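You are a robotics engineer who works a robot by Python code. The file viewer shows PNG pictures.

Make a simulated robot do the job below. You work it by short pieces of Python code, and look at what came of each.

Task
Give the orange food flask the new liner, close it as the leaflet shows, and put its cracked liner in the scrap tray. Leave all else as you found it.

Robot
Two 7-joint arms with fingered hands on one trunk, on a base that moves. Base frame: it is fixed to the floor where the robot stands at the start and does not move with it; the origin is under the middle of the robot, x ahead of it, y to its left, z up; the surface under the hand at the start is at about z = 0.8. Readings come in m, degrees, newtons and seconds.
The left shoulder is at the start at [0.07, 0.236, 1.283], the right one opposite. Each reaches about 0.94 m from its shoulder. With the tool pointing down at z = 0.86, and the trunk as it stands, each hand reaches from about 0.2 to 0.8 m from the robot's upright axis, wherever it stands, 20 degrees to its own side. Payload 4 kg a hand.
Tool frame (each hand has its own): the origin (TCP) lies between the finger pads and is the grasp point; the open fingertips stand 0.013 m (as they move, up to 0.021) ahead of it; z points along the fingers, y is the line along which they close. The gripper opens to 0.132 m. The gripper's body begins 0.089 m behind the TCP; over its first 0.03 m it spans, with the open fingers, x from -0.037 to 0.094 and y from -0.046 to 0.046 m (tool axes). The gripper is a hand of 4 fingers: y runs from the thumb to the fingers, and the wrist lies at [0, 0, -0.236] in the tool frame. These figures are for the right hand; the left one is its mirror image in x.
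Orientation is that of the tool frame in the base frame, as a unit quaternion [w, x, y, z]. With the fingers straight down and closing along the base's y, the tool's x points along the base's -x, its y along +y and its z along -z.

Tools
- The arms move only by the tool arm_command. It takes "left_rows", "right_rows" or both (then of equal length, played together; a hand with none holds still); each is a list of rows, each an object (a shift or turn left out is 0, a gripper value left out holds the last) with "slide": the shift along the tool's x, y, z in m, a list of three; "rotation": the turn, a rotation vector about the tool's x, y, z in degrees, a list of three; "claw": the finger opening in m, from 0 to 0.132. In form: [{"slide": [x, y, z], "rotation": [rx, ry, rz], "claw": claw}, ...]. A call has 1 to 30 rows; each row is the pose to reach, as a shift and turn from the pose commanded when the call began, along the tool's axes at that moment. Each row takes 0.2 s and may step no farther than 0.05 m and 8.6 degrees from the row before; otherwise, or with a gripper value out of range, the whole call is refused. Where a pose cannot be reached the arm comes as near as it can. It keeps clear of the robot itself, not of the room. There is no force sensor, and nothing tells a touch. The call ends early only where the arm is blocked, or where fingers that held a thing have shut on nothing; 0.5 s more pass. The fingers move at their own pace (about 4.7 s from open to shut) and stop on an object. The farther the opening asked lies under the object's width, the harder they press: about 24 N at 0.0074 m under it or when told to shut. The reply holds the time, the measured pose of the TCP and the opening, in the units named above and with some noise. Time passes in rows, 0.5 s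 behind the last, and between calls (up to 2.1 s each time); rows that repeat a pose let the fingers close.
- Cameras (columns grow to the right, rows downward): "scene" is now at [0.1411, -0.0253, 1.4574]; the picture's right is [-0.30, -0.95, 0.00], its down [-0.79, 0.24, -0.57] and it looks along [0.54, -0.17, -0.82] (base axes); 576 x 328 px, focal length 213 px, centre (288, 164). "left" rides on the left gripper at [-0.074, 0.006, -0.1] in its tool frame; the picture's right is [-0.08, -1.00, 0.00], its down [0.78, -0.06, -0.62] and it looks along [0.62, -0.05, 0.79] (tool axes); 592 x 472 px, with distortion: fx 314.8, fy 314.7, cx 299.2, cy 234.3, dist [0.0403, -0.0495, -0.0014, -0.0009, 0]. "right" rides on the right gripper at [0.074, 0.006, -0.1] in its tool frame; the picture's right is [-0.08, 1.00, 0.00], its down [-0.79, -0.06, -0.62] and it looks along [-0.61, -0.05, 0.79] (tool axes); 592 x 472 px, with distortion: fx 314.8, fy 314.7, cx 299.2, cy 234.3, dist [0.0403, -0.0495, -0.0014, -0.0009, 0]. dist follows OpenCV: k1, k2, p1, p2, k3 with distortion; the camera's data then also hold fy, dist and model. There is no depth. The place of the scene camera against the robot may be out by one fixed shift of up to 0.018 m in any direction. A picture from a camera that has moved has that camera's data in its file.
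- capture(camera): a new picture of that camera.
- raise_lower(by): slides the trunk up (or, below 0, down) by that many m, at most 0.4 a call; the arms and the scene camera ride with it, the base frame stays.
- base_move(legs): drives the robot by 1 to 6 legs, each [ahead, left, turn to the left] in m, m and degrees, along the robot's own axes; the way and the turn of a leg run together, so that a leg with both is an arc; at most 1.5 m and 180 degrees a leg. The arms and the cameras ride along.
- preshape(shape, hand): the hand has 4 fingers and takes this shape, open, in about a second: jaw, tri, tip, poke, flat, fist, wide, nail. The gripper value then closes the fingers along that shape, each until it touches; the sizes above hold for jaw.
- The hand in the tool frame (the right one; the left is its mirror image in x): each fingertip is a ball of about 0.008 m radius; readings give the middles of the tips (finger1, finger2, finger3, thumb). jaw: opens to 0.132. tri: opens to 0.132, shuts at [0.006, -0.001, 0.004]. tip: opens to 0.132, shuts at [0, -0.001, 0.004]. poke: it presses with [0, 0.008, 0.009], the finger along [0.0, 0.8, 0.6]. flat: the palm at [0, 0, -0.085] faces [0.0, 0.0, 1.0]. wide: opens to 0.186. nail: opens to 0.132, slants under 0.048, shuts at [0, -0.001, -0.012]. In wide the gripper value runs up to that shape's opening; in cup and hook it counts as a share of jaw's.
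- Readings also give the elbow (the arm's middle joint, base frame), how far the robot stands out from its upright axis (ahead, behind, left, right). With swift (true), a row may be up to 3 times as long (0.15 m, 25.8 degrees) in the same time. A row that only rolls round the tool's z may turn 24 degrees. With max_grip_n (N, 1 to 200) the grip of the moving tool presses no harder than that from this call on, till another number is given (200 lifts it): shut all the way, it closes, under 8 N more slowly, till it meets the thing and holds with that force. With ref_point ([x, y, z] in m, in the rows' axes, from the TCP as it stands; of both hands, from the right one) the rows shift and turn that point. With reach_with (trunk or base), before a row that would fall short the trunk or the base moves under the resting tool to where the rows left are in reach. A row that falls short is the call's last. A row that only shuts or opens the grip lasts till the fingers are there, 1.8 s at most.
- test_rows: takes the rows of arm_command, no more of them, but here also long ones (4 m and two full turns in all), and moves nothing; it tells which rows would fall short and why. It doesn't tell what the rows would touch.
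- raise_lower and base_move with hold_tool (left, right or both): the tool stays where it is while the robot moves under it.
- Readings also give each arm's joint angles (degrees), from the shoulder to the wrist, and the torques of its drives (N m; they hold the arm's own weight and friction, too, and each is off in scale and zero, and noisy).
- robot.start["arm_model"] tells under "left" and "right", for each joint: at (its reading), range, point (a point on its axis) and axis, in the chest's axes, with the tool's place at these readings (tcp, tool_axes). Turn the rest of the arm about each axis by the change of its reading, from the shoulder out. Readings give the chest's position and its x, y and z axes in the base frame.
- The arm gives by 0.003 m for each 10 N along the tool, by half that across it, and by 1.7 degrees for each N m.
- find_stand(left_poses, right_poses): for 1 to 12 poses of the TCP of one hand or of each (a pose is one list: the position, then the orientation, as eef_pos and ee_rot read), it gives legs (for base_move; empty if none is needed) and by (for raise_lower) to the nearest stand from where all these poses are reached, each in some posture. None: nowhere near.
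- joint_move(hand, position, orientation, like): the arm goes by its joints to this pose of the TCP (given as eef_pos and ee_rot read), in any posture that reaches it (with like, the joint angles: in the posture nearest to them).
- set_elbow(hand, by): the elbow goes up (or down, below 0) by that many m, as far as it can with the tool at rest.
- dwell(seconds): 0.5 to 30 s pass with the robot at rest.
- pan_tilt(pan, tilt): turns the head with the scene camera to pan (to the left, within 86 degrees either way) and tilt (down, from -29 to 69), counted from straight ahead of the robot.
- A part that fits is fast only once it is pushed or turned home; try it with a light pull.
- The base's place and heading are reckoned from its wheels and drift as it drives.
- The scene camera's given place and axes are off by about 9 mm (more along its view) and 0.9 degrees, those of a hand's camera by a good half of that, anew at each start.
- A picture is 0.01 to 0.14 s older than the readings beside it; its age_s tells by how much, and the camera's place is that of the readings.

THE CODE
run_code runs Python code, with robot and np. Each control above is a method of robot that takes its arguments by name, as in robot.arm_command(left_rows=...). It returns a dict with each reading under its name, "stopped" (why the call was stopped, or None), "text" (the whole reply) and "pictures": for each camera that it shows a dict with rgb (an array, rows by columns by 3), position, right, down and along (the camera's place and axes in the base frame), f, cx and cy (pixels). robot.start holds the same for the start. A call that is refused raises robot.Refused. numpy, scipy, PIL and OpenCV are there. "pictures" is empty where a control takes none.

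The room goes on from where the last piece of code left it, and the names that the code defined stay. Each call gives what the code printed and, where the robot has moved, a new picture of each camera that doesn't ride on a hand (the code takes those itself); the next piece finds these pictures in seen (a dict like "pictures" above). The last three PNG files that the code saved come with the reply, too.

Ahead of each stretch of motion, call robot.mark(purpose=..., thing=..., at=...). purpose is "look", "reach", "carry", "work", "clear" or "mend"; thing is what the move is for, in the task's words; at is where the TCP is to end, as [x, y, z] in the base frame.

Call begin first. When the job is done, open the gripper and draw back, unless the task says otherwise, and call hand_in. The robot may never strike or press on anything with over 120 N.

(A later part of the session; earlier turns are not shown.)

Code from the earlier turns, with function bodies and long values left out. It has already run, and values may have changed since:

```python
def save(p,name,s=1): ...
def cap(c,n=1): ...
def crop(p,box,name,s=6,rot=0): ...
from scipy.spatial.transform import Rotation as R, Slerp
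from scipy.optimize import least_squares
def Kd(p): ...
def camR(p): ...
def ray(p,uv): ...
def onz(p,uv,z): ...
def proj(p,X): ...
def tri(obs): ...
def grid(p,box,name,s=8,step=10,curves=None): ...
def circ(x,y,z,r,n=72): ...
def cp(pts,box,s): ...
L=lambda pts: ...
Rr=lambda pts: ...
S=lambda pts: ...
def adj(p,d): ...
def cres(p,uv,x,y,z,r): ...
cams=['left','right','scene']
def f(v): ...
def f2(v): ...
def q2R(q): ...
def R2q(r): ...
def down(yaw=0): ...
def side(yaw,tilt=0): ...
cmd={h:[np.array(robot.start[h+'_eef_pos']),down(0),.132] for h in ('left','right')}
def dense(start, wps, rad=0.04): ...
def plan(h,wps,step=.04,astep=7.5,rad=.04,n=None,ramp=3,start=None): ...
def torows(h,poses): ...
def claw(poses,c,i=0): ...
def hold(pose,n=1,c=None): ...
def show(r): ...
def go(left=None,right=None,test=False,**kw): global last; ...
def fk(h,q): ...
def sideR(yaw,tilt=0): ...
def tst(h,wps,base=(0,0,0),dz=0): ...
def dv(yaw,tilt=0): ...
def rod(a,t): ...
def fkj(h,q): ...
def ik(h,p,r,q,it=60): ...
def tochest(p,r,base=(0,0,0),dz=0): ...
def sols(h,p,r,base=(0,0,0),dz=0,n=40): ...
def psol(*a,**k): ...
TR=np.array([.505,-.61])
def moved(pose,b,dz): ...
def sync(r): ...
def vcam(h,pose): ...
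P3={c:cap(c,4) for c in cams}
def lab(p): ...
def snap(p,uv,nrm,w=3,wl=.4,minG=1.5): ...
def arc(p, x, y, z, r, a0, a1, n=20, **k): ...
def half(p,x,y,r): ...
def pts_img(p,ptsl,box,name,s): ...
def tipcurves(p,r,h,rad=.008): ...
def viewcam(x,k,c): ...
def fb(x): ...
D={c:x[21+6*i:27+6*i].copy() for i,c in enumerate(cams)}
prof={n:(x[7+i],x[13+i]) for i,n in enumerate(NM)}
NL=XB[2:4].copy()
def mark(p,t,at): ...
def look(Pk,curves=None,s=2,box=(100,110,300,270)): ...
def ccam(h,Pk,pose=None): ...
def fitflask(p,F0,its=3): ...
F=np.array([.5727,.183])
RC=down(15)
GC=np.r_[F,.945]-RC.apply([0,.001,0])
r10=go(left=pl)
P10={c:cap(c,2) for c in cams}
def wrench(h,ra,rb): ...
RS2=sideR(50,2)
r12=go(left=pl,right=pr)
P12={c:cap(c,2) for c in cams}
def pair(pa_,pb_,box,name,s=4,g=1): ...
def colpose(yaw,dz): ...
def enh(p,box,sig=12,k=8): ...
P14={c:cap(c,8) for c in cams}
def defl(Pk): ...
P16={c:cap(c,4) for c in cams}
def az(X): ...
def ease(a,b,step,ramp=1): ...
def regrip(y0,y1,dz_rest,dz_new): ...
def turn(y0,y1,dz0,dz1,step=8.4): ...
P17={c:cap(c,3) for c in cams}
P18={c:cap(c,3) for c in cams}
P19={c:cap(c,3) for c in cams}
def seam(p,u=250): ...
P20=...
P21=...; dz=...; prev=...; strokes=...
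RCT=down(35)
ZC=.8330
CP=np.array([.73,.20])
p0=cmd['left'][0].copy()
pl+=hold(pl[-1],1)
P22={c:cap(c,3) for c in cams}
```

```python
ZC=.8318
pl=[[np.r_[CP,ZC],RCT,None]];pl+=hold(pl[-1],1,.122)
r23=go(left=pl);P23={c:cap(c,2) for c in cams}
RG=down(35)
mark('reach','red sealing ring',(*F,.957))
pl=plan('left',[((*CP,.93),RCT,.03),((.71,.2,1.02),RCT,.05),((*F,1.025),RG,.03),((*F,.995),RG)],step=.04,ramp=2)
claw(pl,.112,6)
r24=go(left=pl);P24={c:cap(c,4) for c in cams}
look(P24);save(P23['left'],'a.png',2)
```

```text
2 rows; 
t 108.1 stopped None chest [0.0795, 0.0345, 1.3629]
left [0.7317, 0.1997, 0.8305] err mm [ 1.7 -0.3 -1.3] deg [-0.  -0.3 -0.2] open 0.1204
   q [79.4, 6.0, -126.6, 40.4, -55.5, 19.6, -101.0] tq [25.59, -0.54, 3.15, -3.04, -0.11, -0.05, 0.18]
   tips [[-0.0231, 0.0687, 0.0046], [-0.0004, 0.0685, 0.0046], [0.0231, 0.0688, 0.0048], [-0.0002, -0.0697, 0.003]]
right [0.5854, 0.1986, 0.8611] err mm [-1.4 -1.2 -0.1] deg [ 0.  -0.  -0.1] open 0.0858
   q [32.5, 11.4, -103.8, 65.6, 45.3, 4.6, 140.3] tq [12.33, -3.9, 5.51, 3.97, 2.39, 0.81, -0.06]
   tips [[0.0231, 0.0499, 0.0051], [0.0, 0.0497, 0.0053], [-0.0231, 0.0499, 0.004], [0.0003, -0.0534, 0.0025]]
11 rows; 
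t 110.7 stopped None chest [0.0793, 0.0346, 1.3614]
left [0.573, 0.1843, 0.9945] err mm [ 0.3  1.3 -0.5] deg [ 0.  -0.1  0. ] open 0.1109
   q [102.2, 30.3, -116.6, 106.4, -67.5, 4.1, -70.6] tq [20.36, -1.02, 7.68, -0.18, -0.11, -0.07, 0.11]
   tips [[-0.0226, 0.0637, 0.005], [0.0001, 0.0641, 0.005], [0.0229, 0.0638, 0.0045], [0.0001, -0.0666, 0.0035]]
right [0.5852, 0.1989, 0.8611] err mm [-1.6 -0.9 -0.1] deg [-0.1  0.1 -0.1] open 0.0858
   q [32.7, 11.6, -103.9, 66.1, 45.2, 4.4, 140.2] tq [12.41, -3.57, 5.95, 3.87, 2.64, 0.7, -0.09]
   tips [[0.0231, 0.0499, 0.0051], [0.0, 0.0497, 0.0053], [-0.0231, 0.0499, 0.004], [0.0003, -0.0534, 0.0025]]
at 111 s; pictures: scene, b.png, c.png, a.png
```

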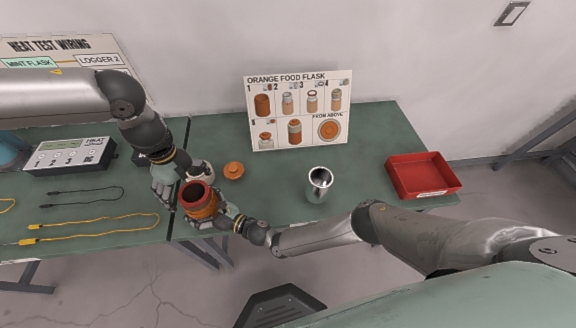

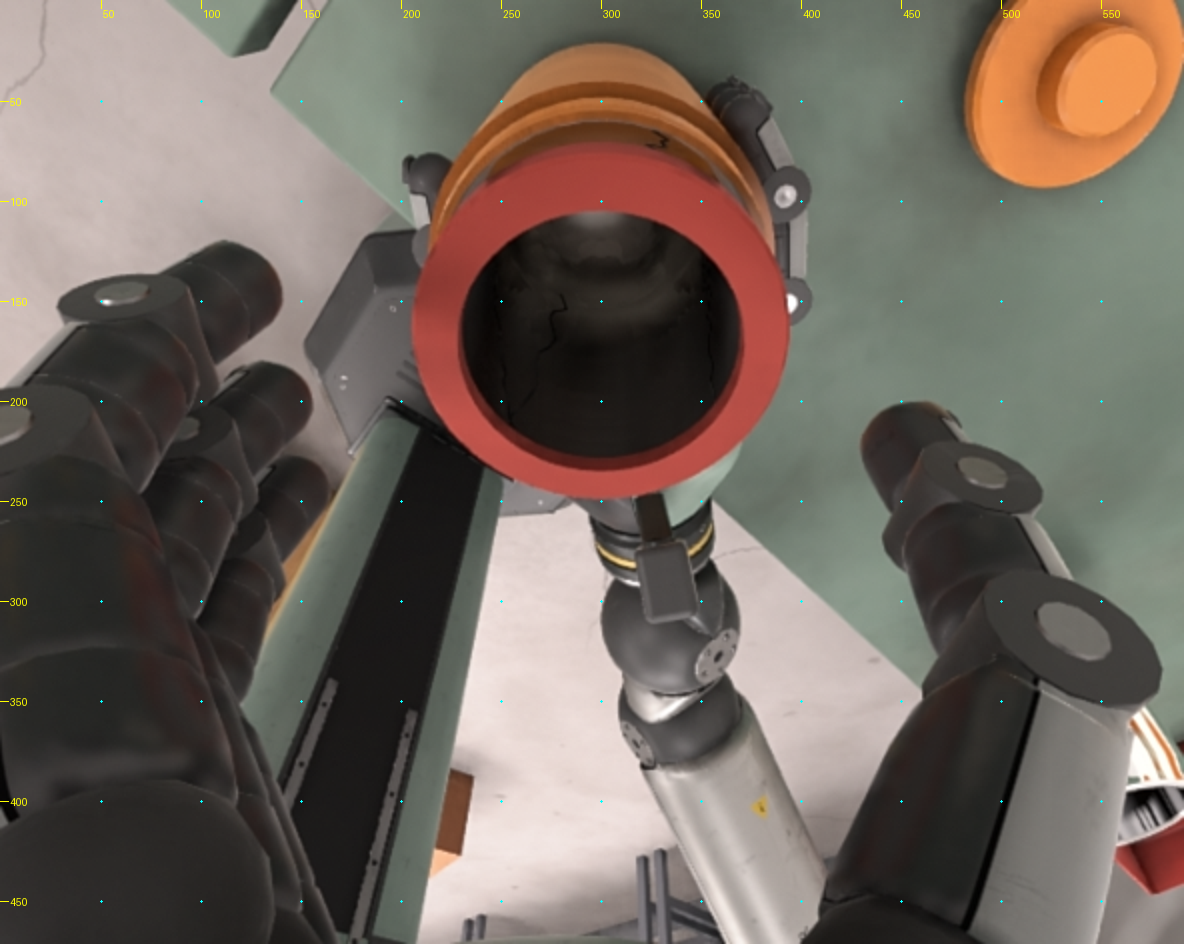

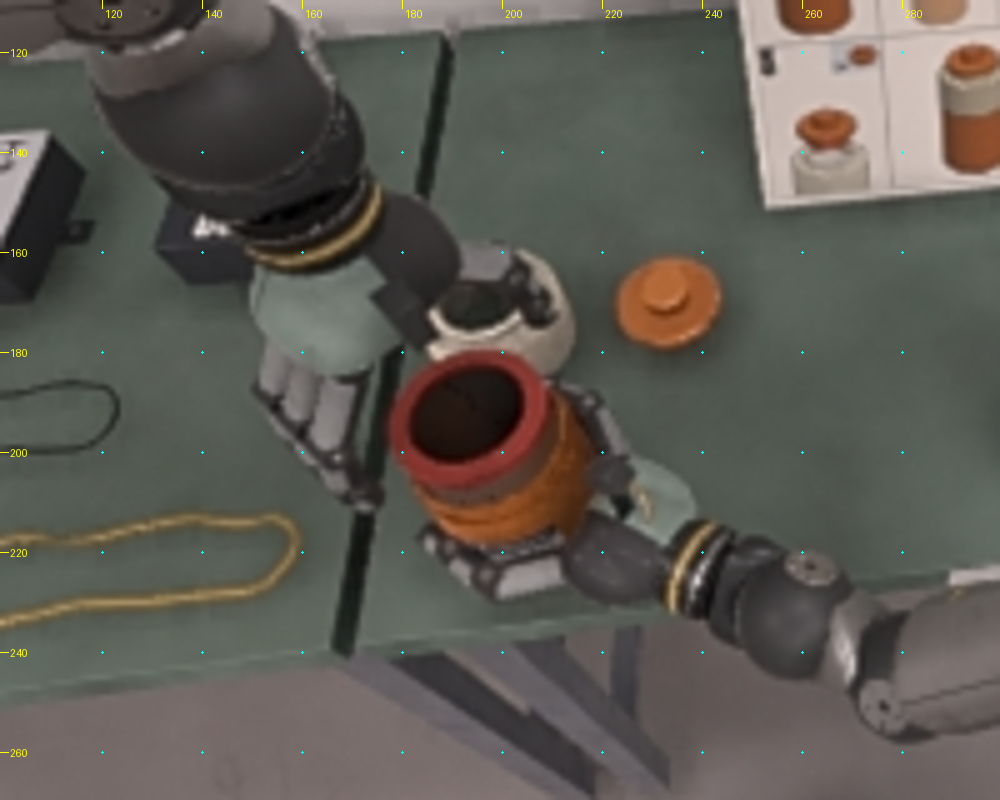

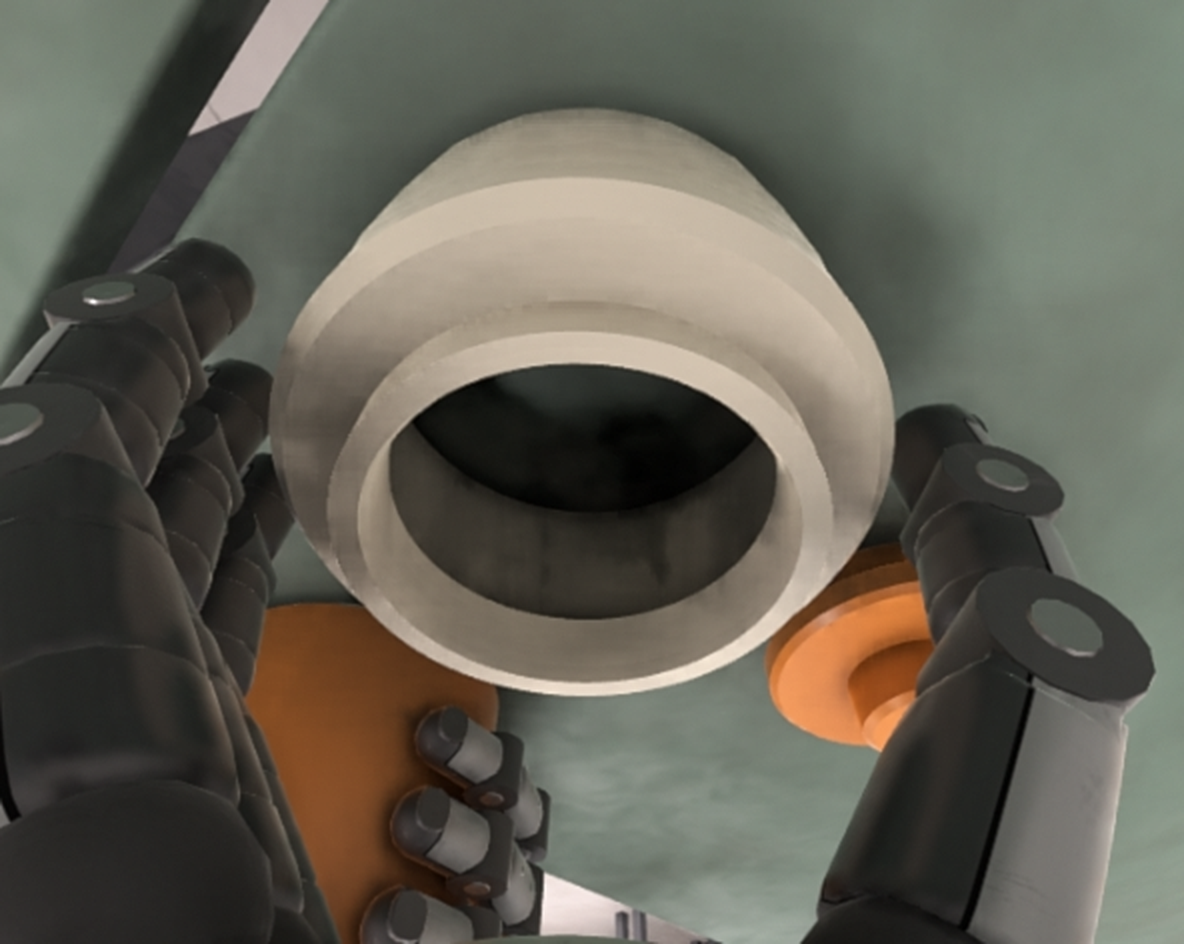

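```python
p=ccam('left',P24)
def fitc(p,uv,z=None,r=None,x0=None):
    if z is not None: s=least_squares(lambda a:cres(p,uv,a[0],a[1],z,a[2]),x0,loss='cauchy',f_scale=.7,x_scale=.001);return np.r_[s.x[:2],z,s.x[2]].round(4),np.median(abs(s.fun)).round(2)
    s=least_squares(lambda a:cres(p,uv,a[0],a[1],a[2],r),x0,loss='cauchy',f_scale=.7,x_scale=.001);return np.r_[s.x,r].round(4),np.median(abs(s.fun)).round(2)
H=lambda pts:np.array(pts,float)/2-.5
ro=H([(413,330),(425,395),(470,455),(530,487),(600,498),(680,485),(745,440),(782,375),(789,325)])
ri=H([(600,210),(540,222),(490,260),(462,315),(460,360),(480,415),(530,457),(600,472),(670,457),(722,412),(745,345),(730,280),(680,230)])
for z in (.951,.955,.959):print(fitc(p,ro,z=z,x0=[*F,.043]),fitc(p,ri,z=z,x0=[*F,.033]))
bbp=arc(p,*F,*prof['bb'],-45,45,14,w=4,wl=.1);print('body',fitc(p,bbp,z=prof['bb'][0],x0=[*F,.05]))
grid(p,(195,10,410,260),'a.png',5,10,curves=[circ(*F,.9122,.0515),circ(*F,.927,.048),circ(*F,*prof['bb'])])
ps=adj(P24['scene'],D['scene'])
grid(ps,(168,170,228,228),'b.png',16,10,curves=[circ(*F,.9122,.0515),circ(*F,.955,.044)])
pr_=ccam('right',P24)
grid(pr_,(0,0,592,300),'c.png',2.5,50,curves=[circ(*F,.9122,.0515),circ(*F,.927,.048),circ(*F,.927,.046),circ(*F,.932,.043)])
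```

```text
(array([0.5687, 0.1775, 0.951 , 0.0474]), np.float64(0.36)) (array([0.5692, 0.1774, 0.951 , 0.0365]), np.float64(0.44))
(array([0.5704, 0.1788, 0.955 , 0.046 ]), np.float64(0.36)) (array([0.5709, 0.1787, 0.955 , 0.0355]), np.float64(0.44))
(array([0.572 , 0.1802, 0.959 , 0.0447]), np.float64(0.36)) (array([0.5726, 0.1801, 0.959 , 0.0345]), np.float64(0.44))
body (array([0.5722, 0.1803, 0.804 , 0.0517]), np.float64(0.05))
at 111 s; pictures: a.png, b.png, c.png
```

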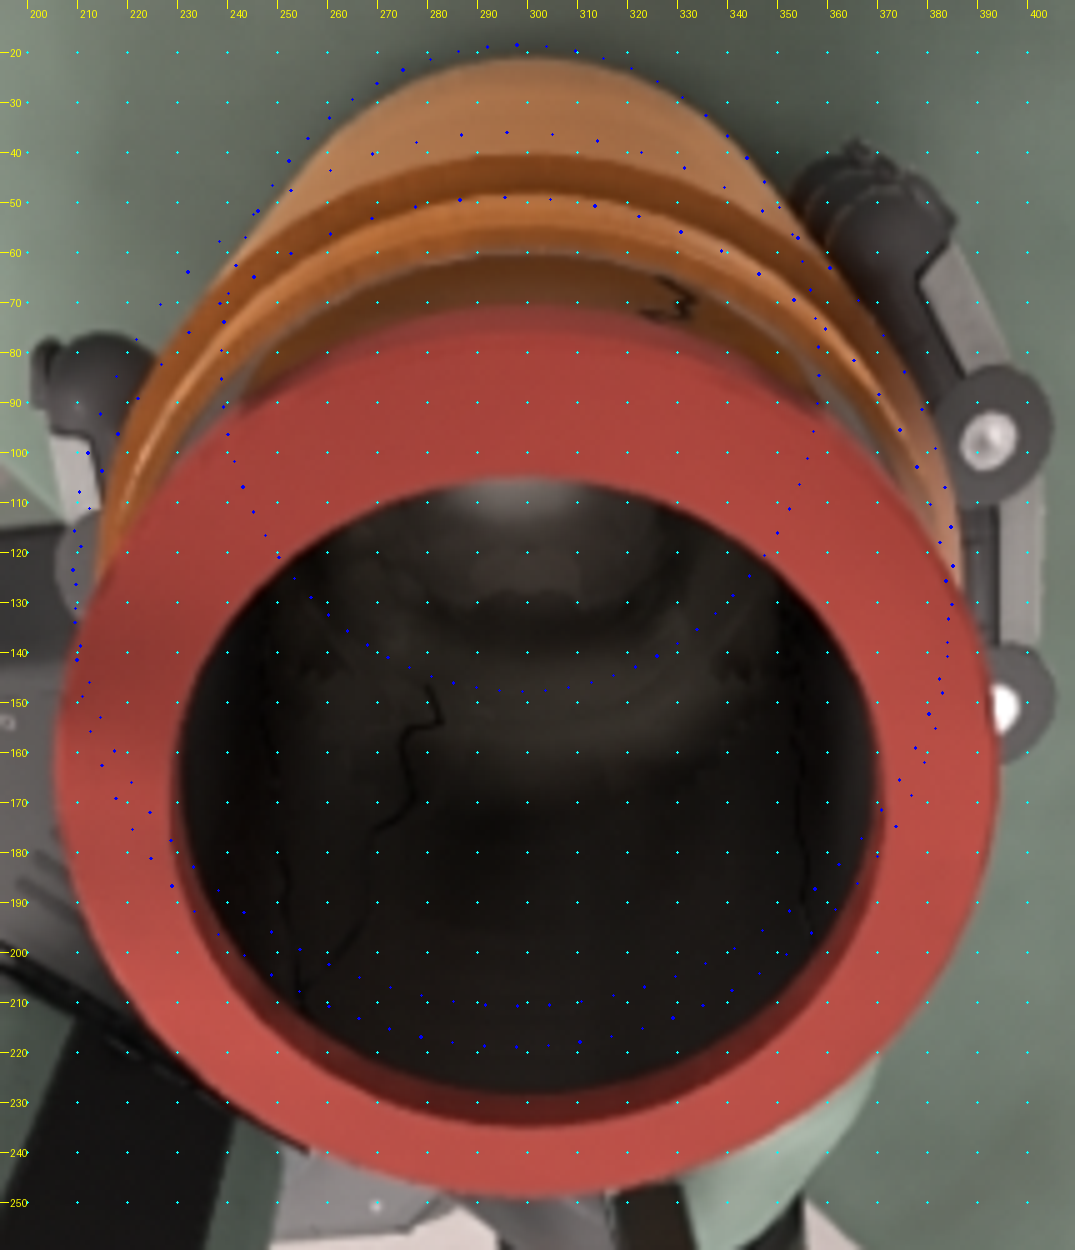

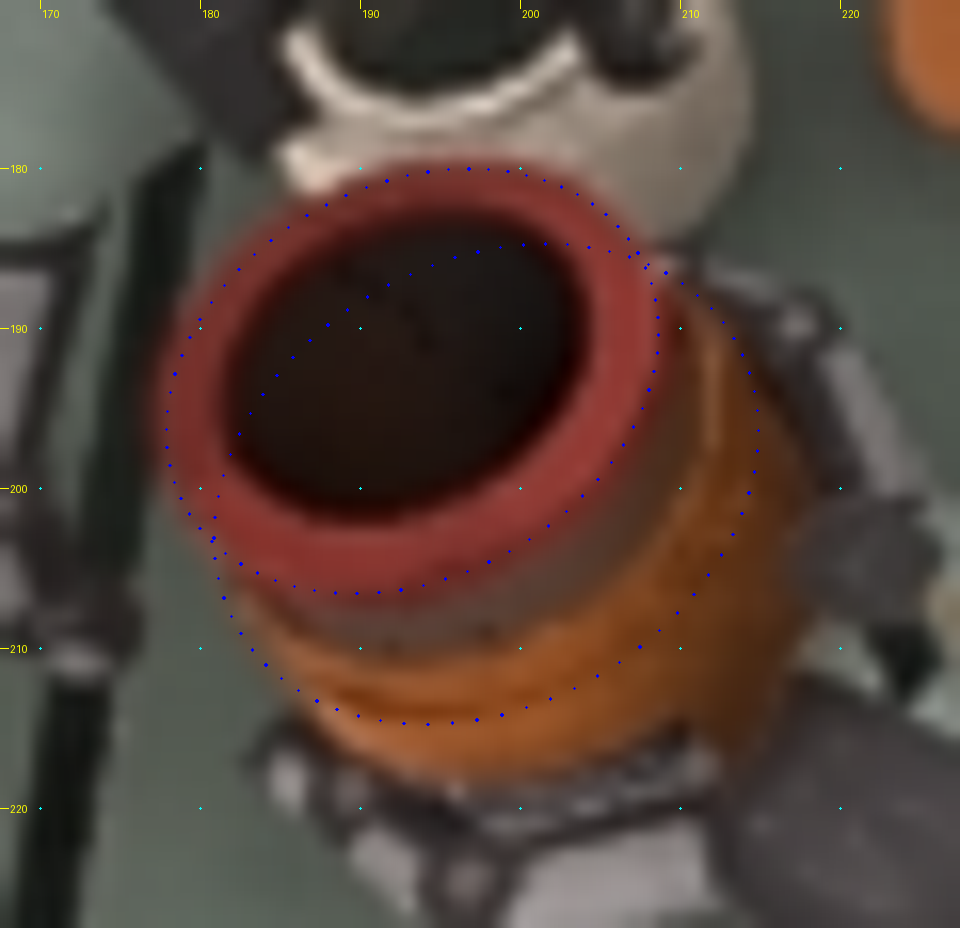

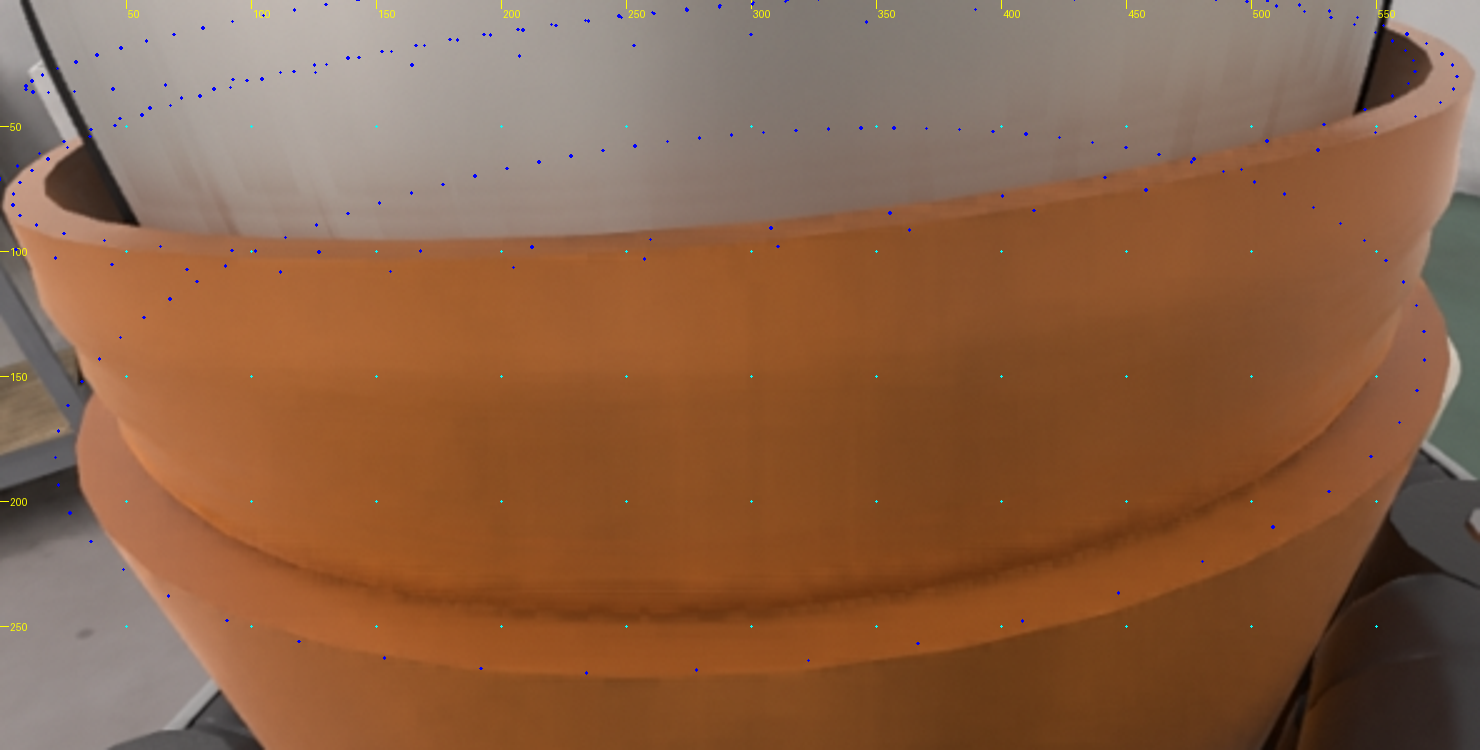

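```python
A5=lambda pts:cp(pts,(195,10),5)
sh=arc(p,.5718,.1806,.9122,.0515,-75,75,24,w=2,wl=1);print('shoulder',fitc(p,sh,z=.9122,x0=[*F,.05]),fitc(p,sh,r=.0515,x0=[*F,.91]))
rm=arc(p,.5718,.1806,.9275,.049,-60,60,24,w=2,wl=1);print('rim',fitc(p,rm,z=.9275,x0=[*F,.05]))
ri=arc(p,.5724,.180,.9585,.0346,-80,80,20,w=2);ri2=arc(p,.5724,.180,.9585,.0346,120,240,14,w=2);ro=arc(p,.572,.180,.9585,.0448,80,280,24,w=2)
for z in (.956,.958):print(fitc(p,np.r_[ri,ri2],z=z,x0=[*F,.034]),fitc(p,ro,z=z,x0=[*F,.044]))
def oncyl(p,uv,xy,r,far=False):
    v_=ray(p,uv)[0];o=p['position'];a=v_[:2]@v_[:2];b=2*v_[:2]@(o[:2]-xy);c=(o[:2]-xy)@(o[:2]-xy)-r*r
    t=(-b+(1 if far else -1)*np.sqrt(b*b-4*a*c))/2/a;return (o+t*v_).round(4)
c,_=fitc(p,ro,z=.957,x0=[*F,.044]);ci,_=fitc(p,np.r_[ri,ri2],z=.957,x0=[*F,.034])
print('ring outer bottom',oncyl(p,[(298,70.3)],ci[:2],c[3]),'inner bottom',oncyl(p,[(300,228.3)],ci[:2],ci[3],True))
p10=ccam('left',P10,[GC,RC])
cb_=arc(p10,*F,.976,.0335,-70,70,14,w=6);cb2=snap(p10,np.array([(292,338.7),(250,334),(330,335),(210,315),(370,312)]),np.array([[0,1.]]*5),w=3,wl=1,minG=.3)
cc,_=fitc(p10,np.r_[cb_,cb2],z=.976,x0=[*F,.034]);print(cc,_)
print(oncyl(p10,[(292,307.5)],cc[:2],cc[3],True),oncyl(p10,[(292,296.2)],cc[:2],ci[3],True))
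print(lab(P24['left'])[62:90,296:302].mean(1).round(0).T)
print(P24['left']['position']-vcam('left',cmd['left'])['position'])
crop(P3['right'],(315,310,365,360),'a.png',16,200)
```

```text
shoulder (array([0.573 , 0.1807, 0.9122, 0.051 ]), np.float64(0.13)) (array([0.5723, 0.1803, 0.9102, 0.0515]), np.float64(0.13))
rim (array([0.5721, 0.1808, 0.9275, 0.049 ]), np.float64(0.8))
(array([0.5711, 0.1793, 0.956 , 0.0349]), np.float64(0.11)) (array([0.5714, 0.1798, 0.956 , 0.0458]), np.float64(0.18))
(array([0.5719, 0.1799, 0.958 , 0.0344]), np.float64(0.11)) (array([0.5722, 0.1804, 0.958 , 0.0451]), np.float64(0.18))
ring outer bottom [0.6059 0.2092 0.9435] inner bottom [0.5448 0.1575 0.9508]
[0.5726 0.1834 0.976  0.0334] 0.25
[0.5412 0.172  0.9614] [0.5399 0.1717 0.9542]
[[25. 26. 26. 27. 28. 29. 29. 30. 30. 34. 35. 36. 37. 37. 39. 40. 40. 41. 42. 42. 42. 42. 42. 42. 42. 42. 42. 42.]
 [15. 15. 15. 15. 15. 15. 15. 16. 20. 26. 30. 32. 33. 34. 36. 39. 40. 40. 40. 40. 40. 40. 40. 40. 40. 40. 40. 40.]
 [23. 24. 24. 24. 23. 22. 22. 21. 21. 20. 20. 20. 21. 22. 23. 25. 26. 26. 26. 26. 26. 26. 26. 26. 26. 26. 26. 26.]]
[-0.00107579  0.00024043  0.0001    ]
at 111 s; pictures: a.png
```

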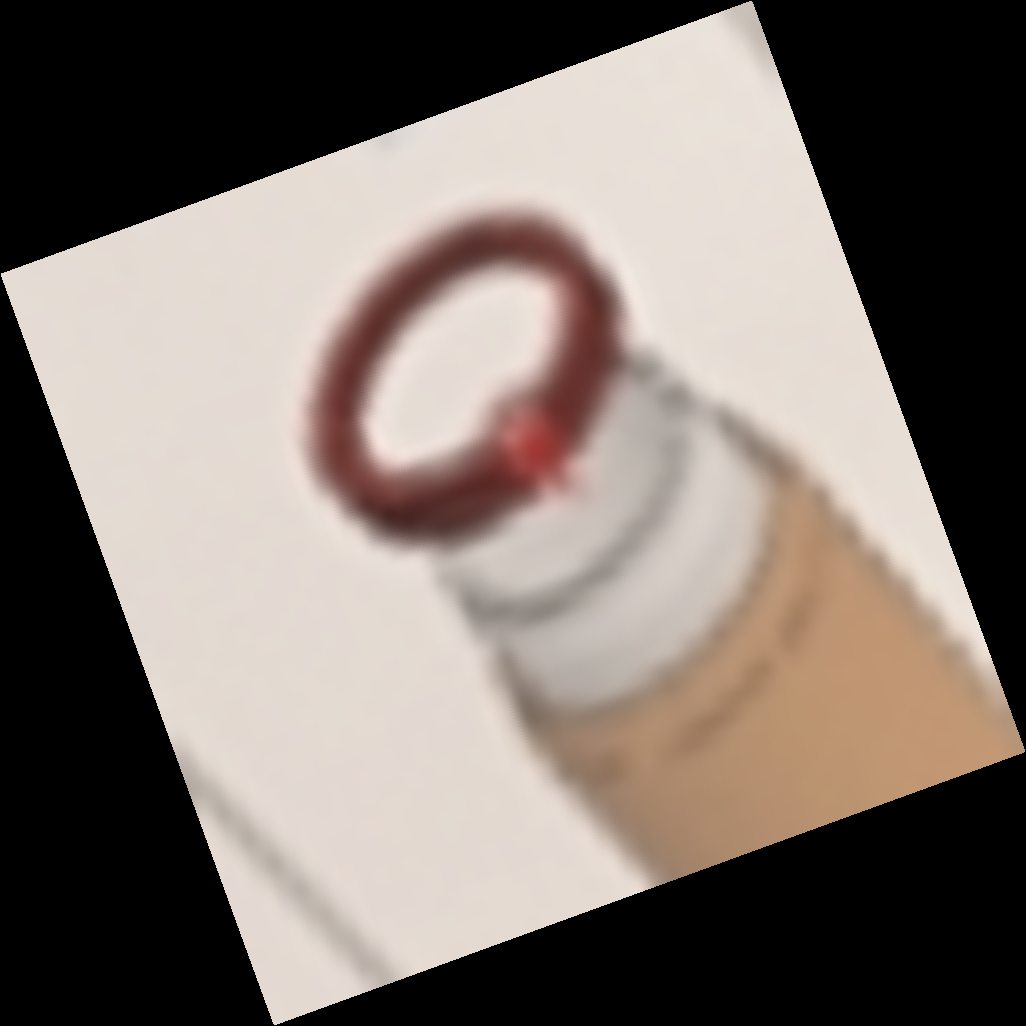

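```python
FR=np.array([.5725,.1808]);GR=np.r_[FR,.9587]-RG.apply([0,.001,0])
mark('reach','red sealing ring',GR)
pl=plan('left',[(GR,RG)],step=.018,ramp=1);pl+=hold(pl[-1],1)+hold(pl[-1],2,0.)
r25=go(left=pl,max_grip_n=12);P25={c:cap(c,3) for c in cams}
mark('carry','red sealing ring',GR+[0,0,.02])
r26=go(left=[[GR+[0,0,d],RG,None] for d in (.002,.006,.012,.017,.02)]);P26={c:cap(c,3) for c in cams}
print(wrench('left',[r24],r26))
look(P26);save(P25['left'],'a.png',2)
```

```text
7 rows; 
t 114.7 stopped None chest [0.0789, 0.0352, 1.3615]
left [0.5726, 0.1816, 0.9598] err mm [-0.5  1.6  1.1] deg [ 0.  -0.1  0. ] open 0.076
   q [98.2, 28.8, -117.9, 103.6, -65.0, 1.2, -71.8] tq [20.29, -1.79, 7.73, -0.53, 0.11, -0.17, 0.15]
   tips [[-0.023, 0.0428, 0.0049], [-0.0001, 0.049, 0.0053], [0.0228, 0.0418, 0.0052], [0.0002, -0.0514, 0.0041]]
right [0.5853, 0.1987, 0.8611] err mm [-1.5 -1.1 -0.1] deg [ 0.   0.1 -0.3] open 0.0858
   q [32.7, 11.6, -103.8, 66.0, 45.2, 4.4, 140.3] tq [12.48, -4.1, 5.78, 4.64, 2.38, 0.97, 0.02]
   tips [[0.0231, 0.0499, 0.0051], [0.0, 0.0497, 0.0053], [-0.0231, 0.0499, 0.004], [0.0003, -0.0534, 0.0025]]
5 rows; 
t 116.0 stopped None chest [0.0791, 0.0351, 1.3615]
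left [0.5739, 0.1801, 0.9778] err mm [ 0.8  0.1 -0.9] deg [-0.1 -0.1  0. ] open 0.076
   q [100.0, 29.3, -116.8, 104.8, -66.6, 2.6, -71.0] tq [21.0, -0.67, 7.59, -0.13, -0.2, 0.03, 0.17]
   tips [[-0.023, 0.0428, 0.0049], [-0.0001, 0.049, 0.0053], [0.0234, 0.0424, 0.0054], [0.0002, -0.0514, 0.0041]]
right [0.5853, 0.1988, 0.8611] err mm [-1.5 -1.  -0.1] deg [-0.1  0.1 -0.2] open 0.0858
   q [32.7, 11.6, -103.8, 66.0, 45.2, 4.4, 140.2] tq [11.93, -3.74, 5.69, 4.34, 2.37, 0.86, -0.08]
   tips [[0.0231, 0.0499, 0.0051], [0.0, 0.0497, 0.0053], [-0.0231, 0.0499, 0.004], [0.0003, -0.0534, 0.0025]]
(array([-0.4,  0.3,  1.2]), array([ 0.43,  0.02,  0.29, -0.03,  0.  , -0.  ,  0.  ]), array([ 0.64,  0.35, -0.09,  0.05, -0.09,  0.1 ,  0.06]))
at 116 s; pictures: scene, b.png, c.png, a.png
```

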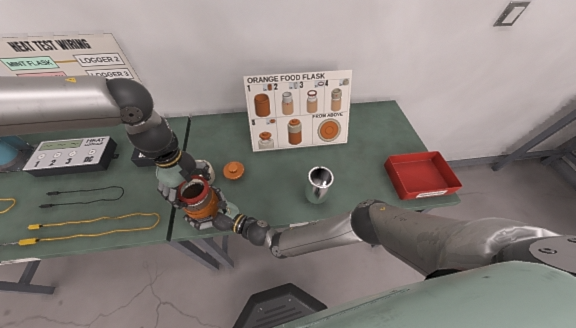

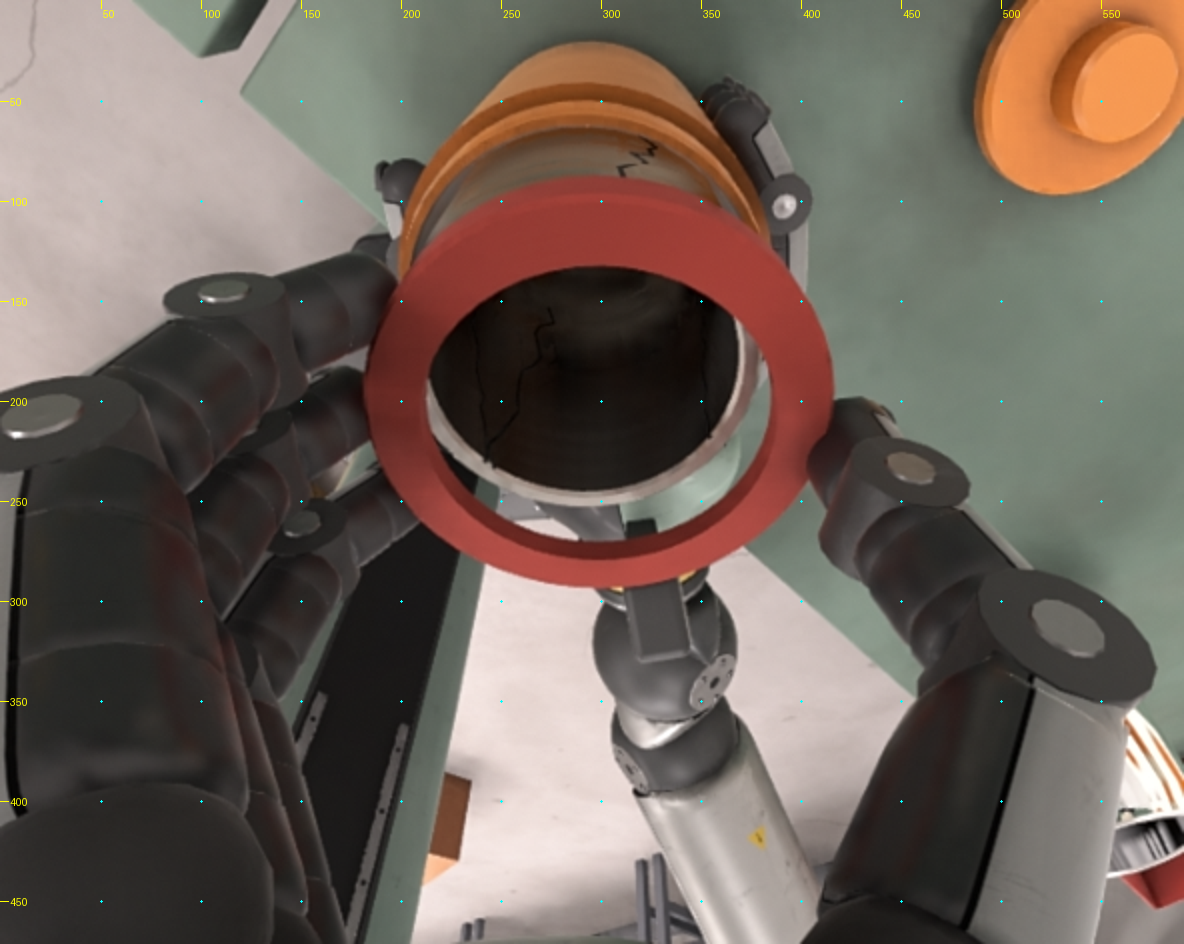

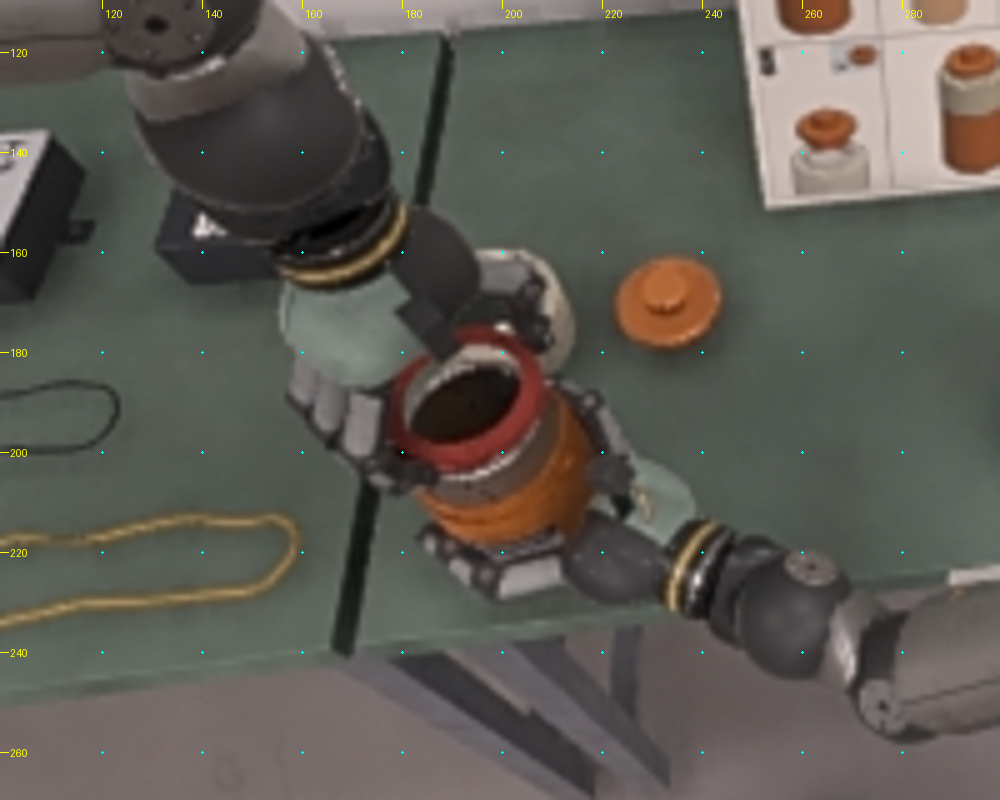

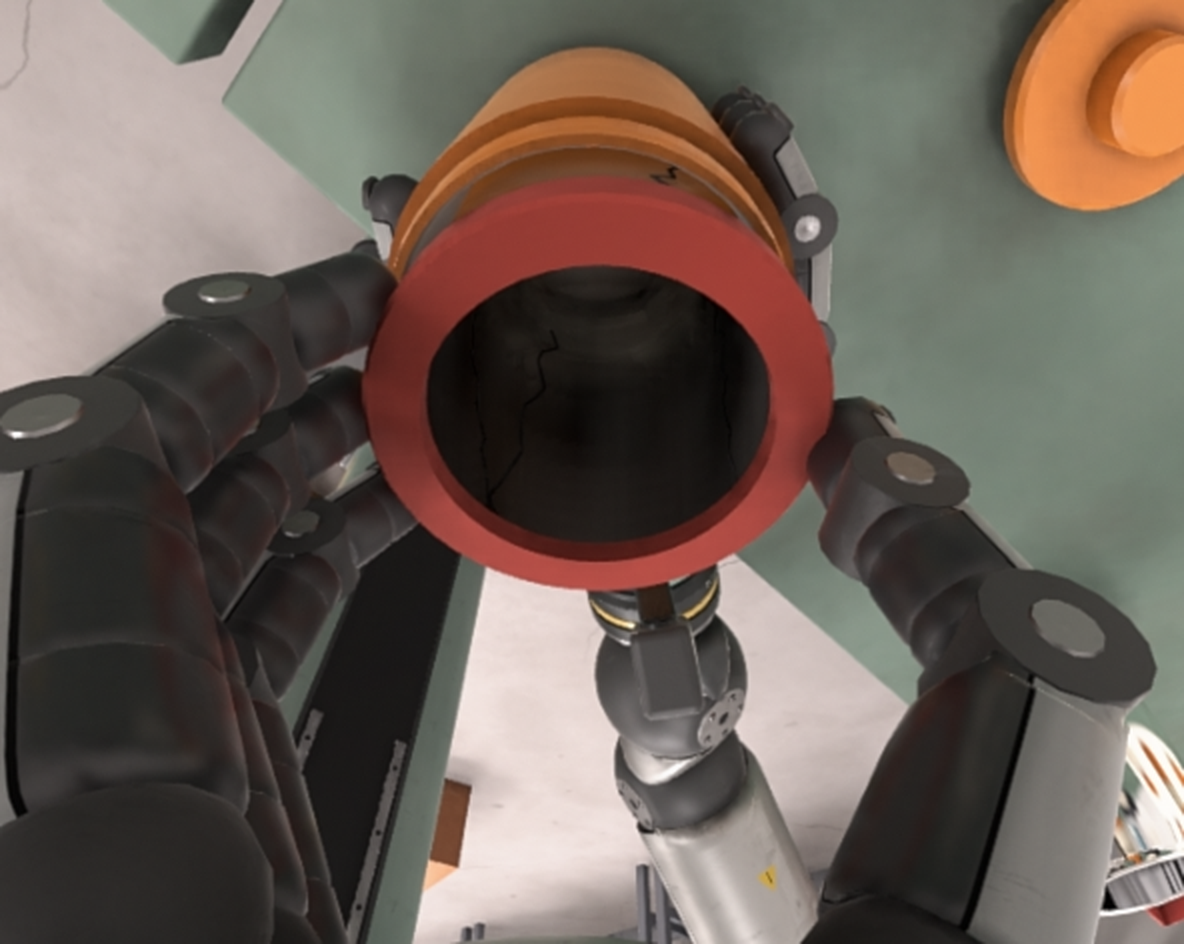

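```python
RT=down(-35);FB=np.array([.5725,.181])
LA=np.array([.585,.43,1.02]);RLA=down(88)
pl=plan('left',[(GR+[0,0,.055],RG,.025),(LA,RLA)],step=.04,astep=8,ramp=2)
back=np.r_[F,.872]-dv(50,0)*.085
Rm=Slerp([0,1],R.concatenate([RS2,RT]))
c0=cmd['right']
pr=plan('right',[(back,RS2,.025),((.497,.09,.985),Rm(.4),.04),((.53,.13,1.03),Rm(.75),.04),((*FB,1.0),RT)],step=.035,astep=8.2,ramp=2)
print(len(pl),len(pr))
HP=np.array([[x_,y_,z_] for x_ in(-.023,.023) for y_,z_ in((.074,.005),(.075,-.02),(.068,-.045),(.035,-.085))]+[[0,-.076,.004],[0,-.075,-.02],[0,-.065,-.045],[0,-.035,-.08],[.085,0,-.1],[0,0,-.236],[0,0,-.18]])
def cyl_d(X,xy,r,zt): 
    a=np.linalg.norm(X[:,:2]-xy,axis=1)-r;b=X[:,2]-zt;return np.where((a>0)&(b>0),np.hypot(a,b),np.maximum(a,b)).min().round(3)
for i,p_ in enumerate(pr):
    X=p_[0]+p_[1].apply(HP);l=pl[min(i,len(pl)-1)];XL=l[0]+l[1].apply(HP*[-1,1,1])
    print(i,p_[0].round(3),cyl_d(X,F,.052,.955),cyl_d(X,NL,.044,.95),np.linalg.norm(X[:,None]-XL[None],axis=2).min().round(3))
go(left=pl,right=pr,test=True)
seq=pr[::3]+[pr[-1],((*FB,.943),RT),((*FB,1.09),RT),((.58,-.2,1.12),RT),((*TR,1.04),RT),((*TR,.94),RT),((*TR,1.0),RT),((*NL,1.0),RT),((*NL,.935),RT),((*NL,1.085),RT),((*FB,1.085),RT),((*FB,.943),RT)]
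print(len(pr[::3]),tst('right',seq))
```

```text
10 20
0 [0.579 0.191 0.862] 0.022 0.199 0.101
1 [0.565 0.173 0.865] 0.022 0.19 0.121
2 [0.542 0.147 0.868] 0.033 0.181 0.134
3 [0.521 0.122 0.877] 0.053 0.177 0.175
4 [0.515 0.114 0.891] 0.053 0.159 0.2
5 [0.511 0.109 0.909] 0.049 0.141 0.224
6 [0.508 0.104 0.928] 0.045 0.134 0.252
7 [0.504 0.099 0.947] 0.049 0.142 0.283
8 [0.502 0.097 0.964] 0.056 0.162 0.307
9 [0.502 0.097 0.978] 0.055 0.184 0.305
10 [0.505 0.1   0.991] 0.057 0.209 0.292
11 [0.51  0.105 1.002] 0.06 0.23 0.278
12 [0.516 0.113 1.01 ] 0.065 0.25 0.262
13 [0.522 0.121 1.017] 0.07 0.258 0.246
14 [0.529 0.129 1.02 ] 0.072 0.263 0.232
15 [0.539 0.141 1.021] 0.071 0.268 0.217
16 [0.55  0.154 1.016] 0.064 0.274 0.202
17 [0.561 0.167 1.008] 0.053 0.28 0.189
18 [0.569 0.176 1.003] 0.048 0.285 0.179
19 [0.572 0.181 1.   ] 0.046 0.287 0.175
20 every row is in reach
left fingertips at the last pose, as now bent (base frame): [[0.543, 0.454, 1.015], [0.536, 0.432, 1.015], [0.543, 0.408, 1.014], [0.637, 0.428, 1.016]]
right fingertips at the last pose, as now bent (base frame): [[0.581, 0.235, 0.996], [0.6, 0.222, 0.996], [0.62, 0.209, 0.996], [0.541, 0.137, 0.997]]
7 right hand would fall short: row 7, 8, 9, 10, 11, 18, 19 (row 7: the arm would meet the other arm; short by 0.036 m and 15.0 degrees; no clear posture reaches the last pose from here; it does with the base 0.1 m ahead and 0.0 to the left; it does with the tool
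at 116 s; pictures: scene
```

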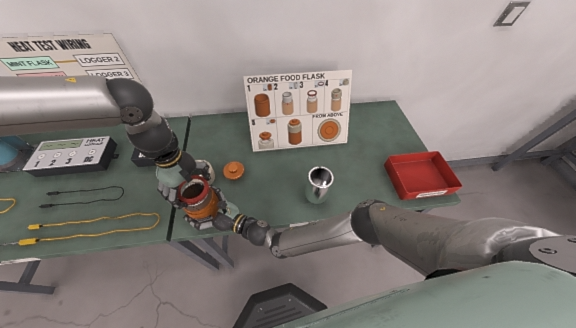

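```python
mark('reach','cracked liner',(*FB,.943))
prr=hold(c0,8,.132)+[list(a) for a in pr];prr[8+13][2]=.114
r27=go(left=pl,right=prr);P27={c:cap(c,4) for c in cams}
look(P27,[circ(*FB,.9122,.0515),circ(*FB,.953,.0407),circ(*FB,*prof['bb'])])
print(tst('right',[((*FB,.943),RT),((*FB,1.09),RT),((.58,-.2,1.12),RT),((*TR,1.04),RT),((*TR,.94),RT),((*TR,1.0),RT),((*NL,1.0),RT),((*NL,.935),RT),((*NL,1.085),RT),((*FB,1.085),RT),((*FB,.943),RT)]))
```

```text
28 rows; 
t 122.7 stopped None chest [0.0795, 0.0373, 1.3624]
left [0.5836, 0.4311, 1.0176] err mm [-1.4  1.1 -2.4] deg [ 0.   0.2 -0.1] open 0.076
   q [107.6, 59.8, -120.2, 99.3, -73.9, 6.2, -54.2] tq [16.73, -4.18, 8.03, -0.56, -0.17, -0.02, 0.23]
   tips [[-0.023, 0.0428, 0.0049], [-0.0001, 0.049, 0.0053], [0.0234, 0.0424, 0.0054], [0.0002, -0.0514, 0.0041]]
right [0.5726, 0.1814, 1.0021] err mm [0.1 0.4 2.1] deg [ 0.1  0.1 -0.4] open 0.1136
   q [104.2, -17.7, -120.3, 71.7, -60.3, 23.1, 127.3] tq [20.55, 5.17, 7.49, -2.52, 0.12, 0.02, 0.17]
   tips [[0.023, 0.0648, 0.005], [-0.0007, 0.0648, 0.0047], [-0.0232, 0.0642, 0.0059], [0.0003, -0.0665, 0.005]]
every row is in reach
at 123 s; pictures: scene, a.png, b.png, c.png
```

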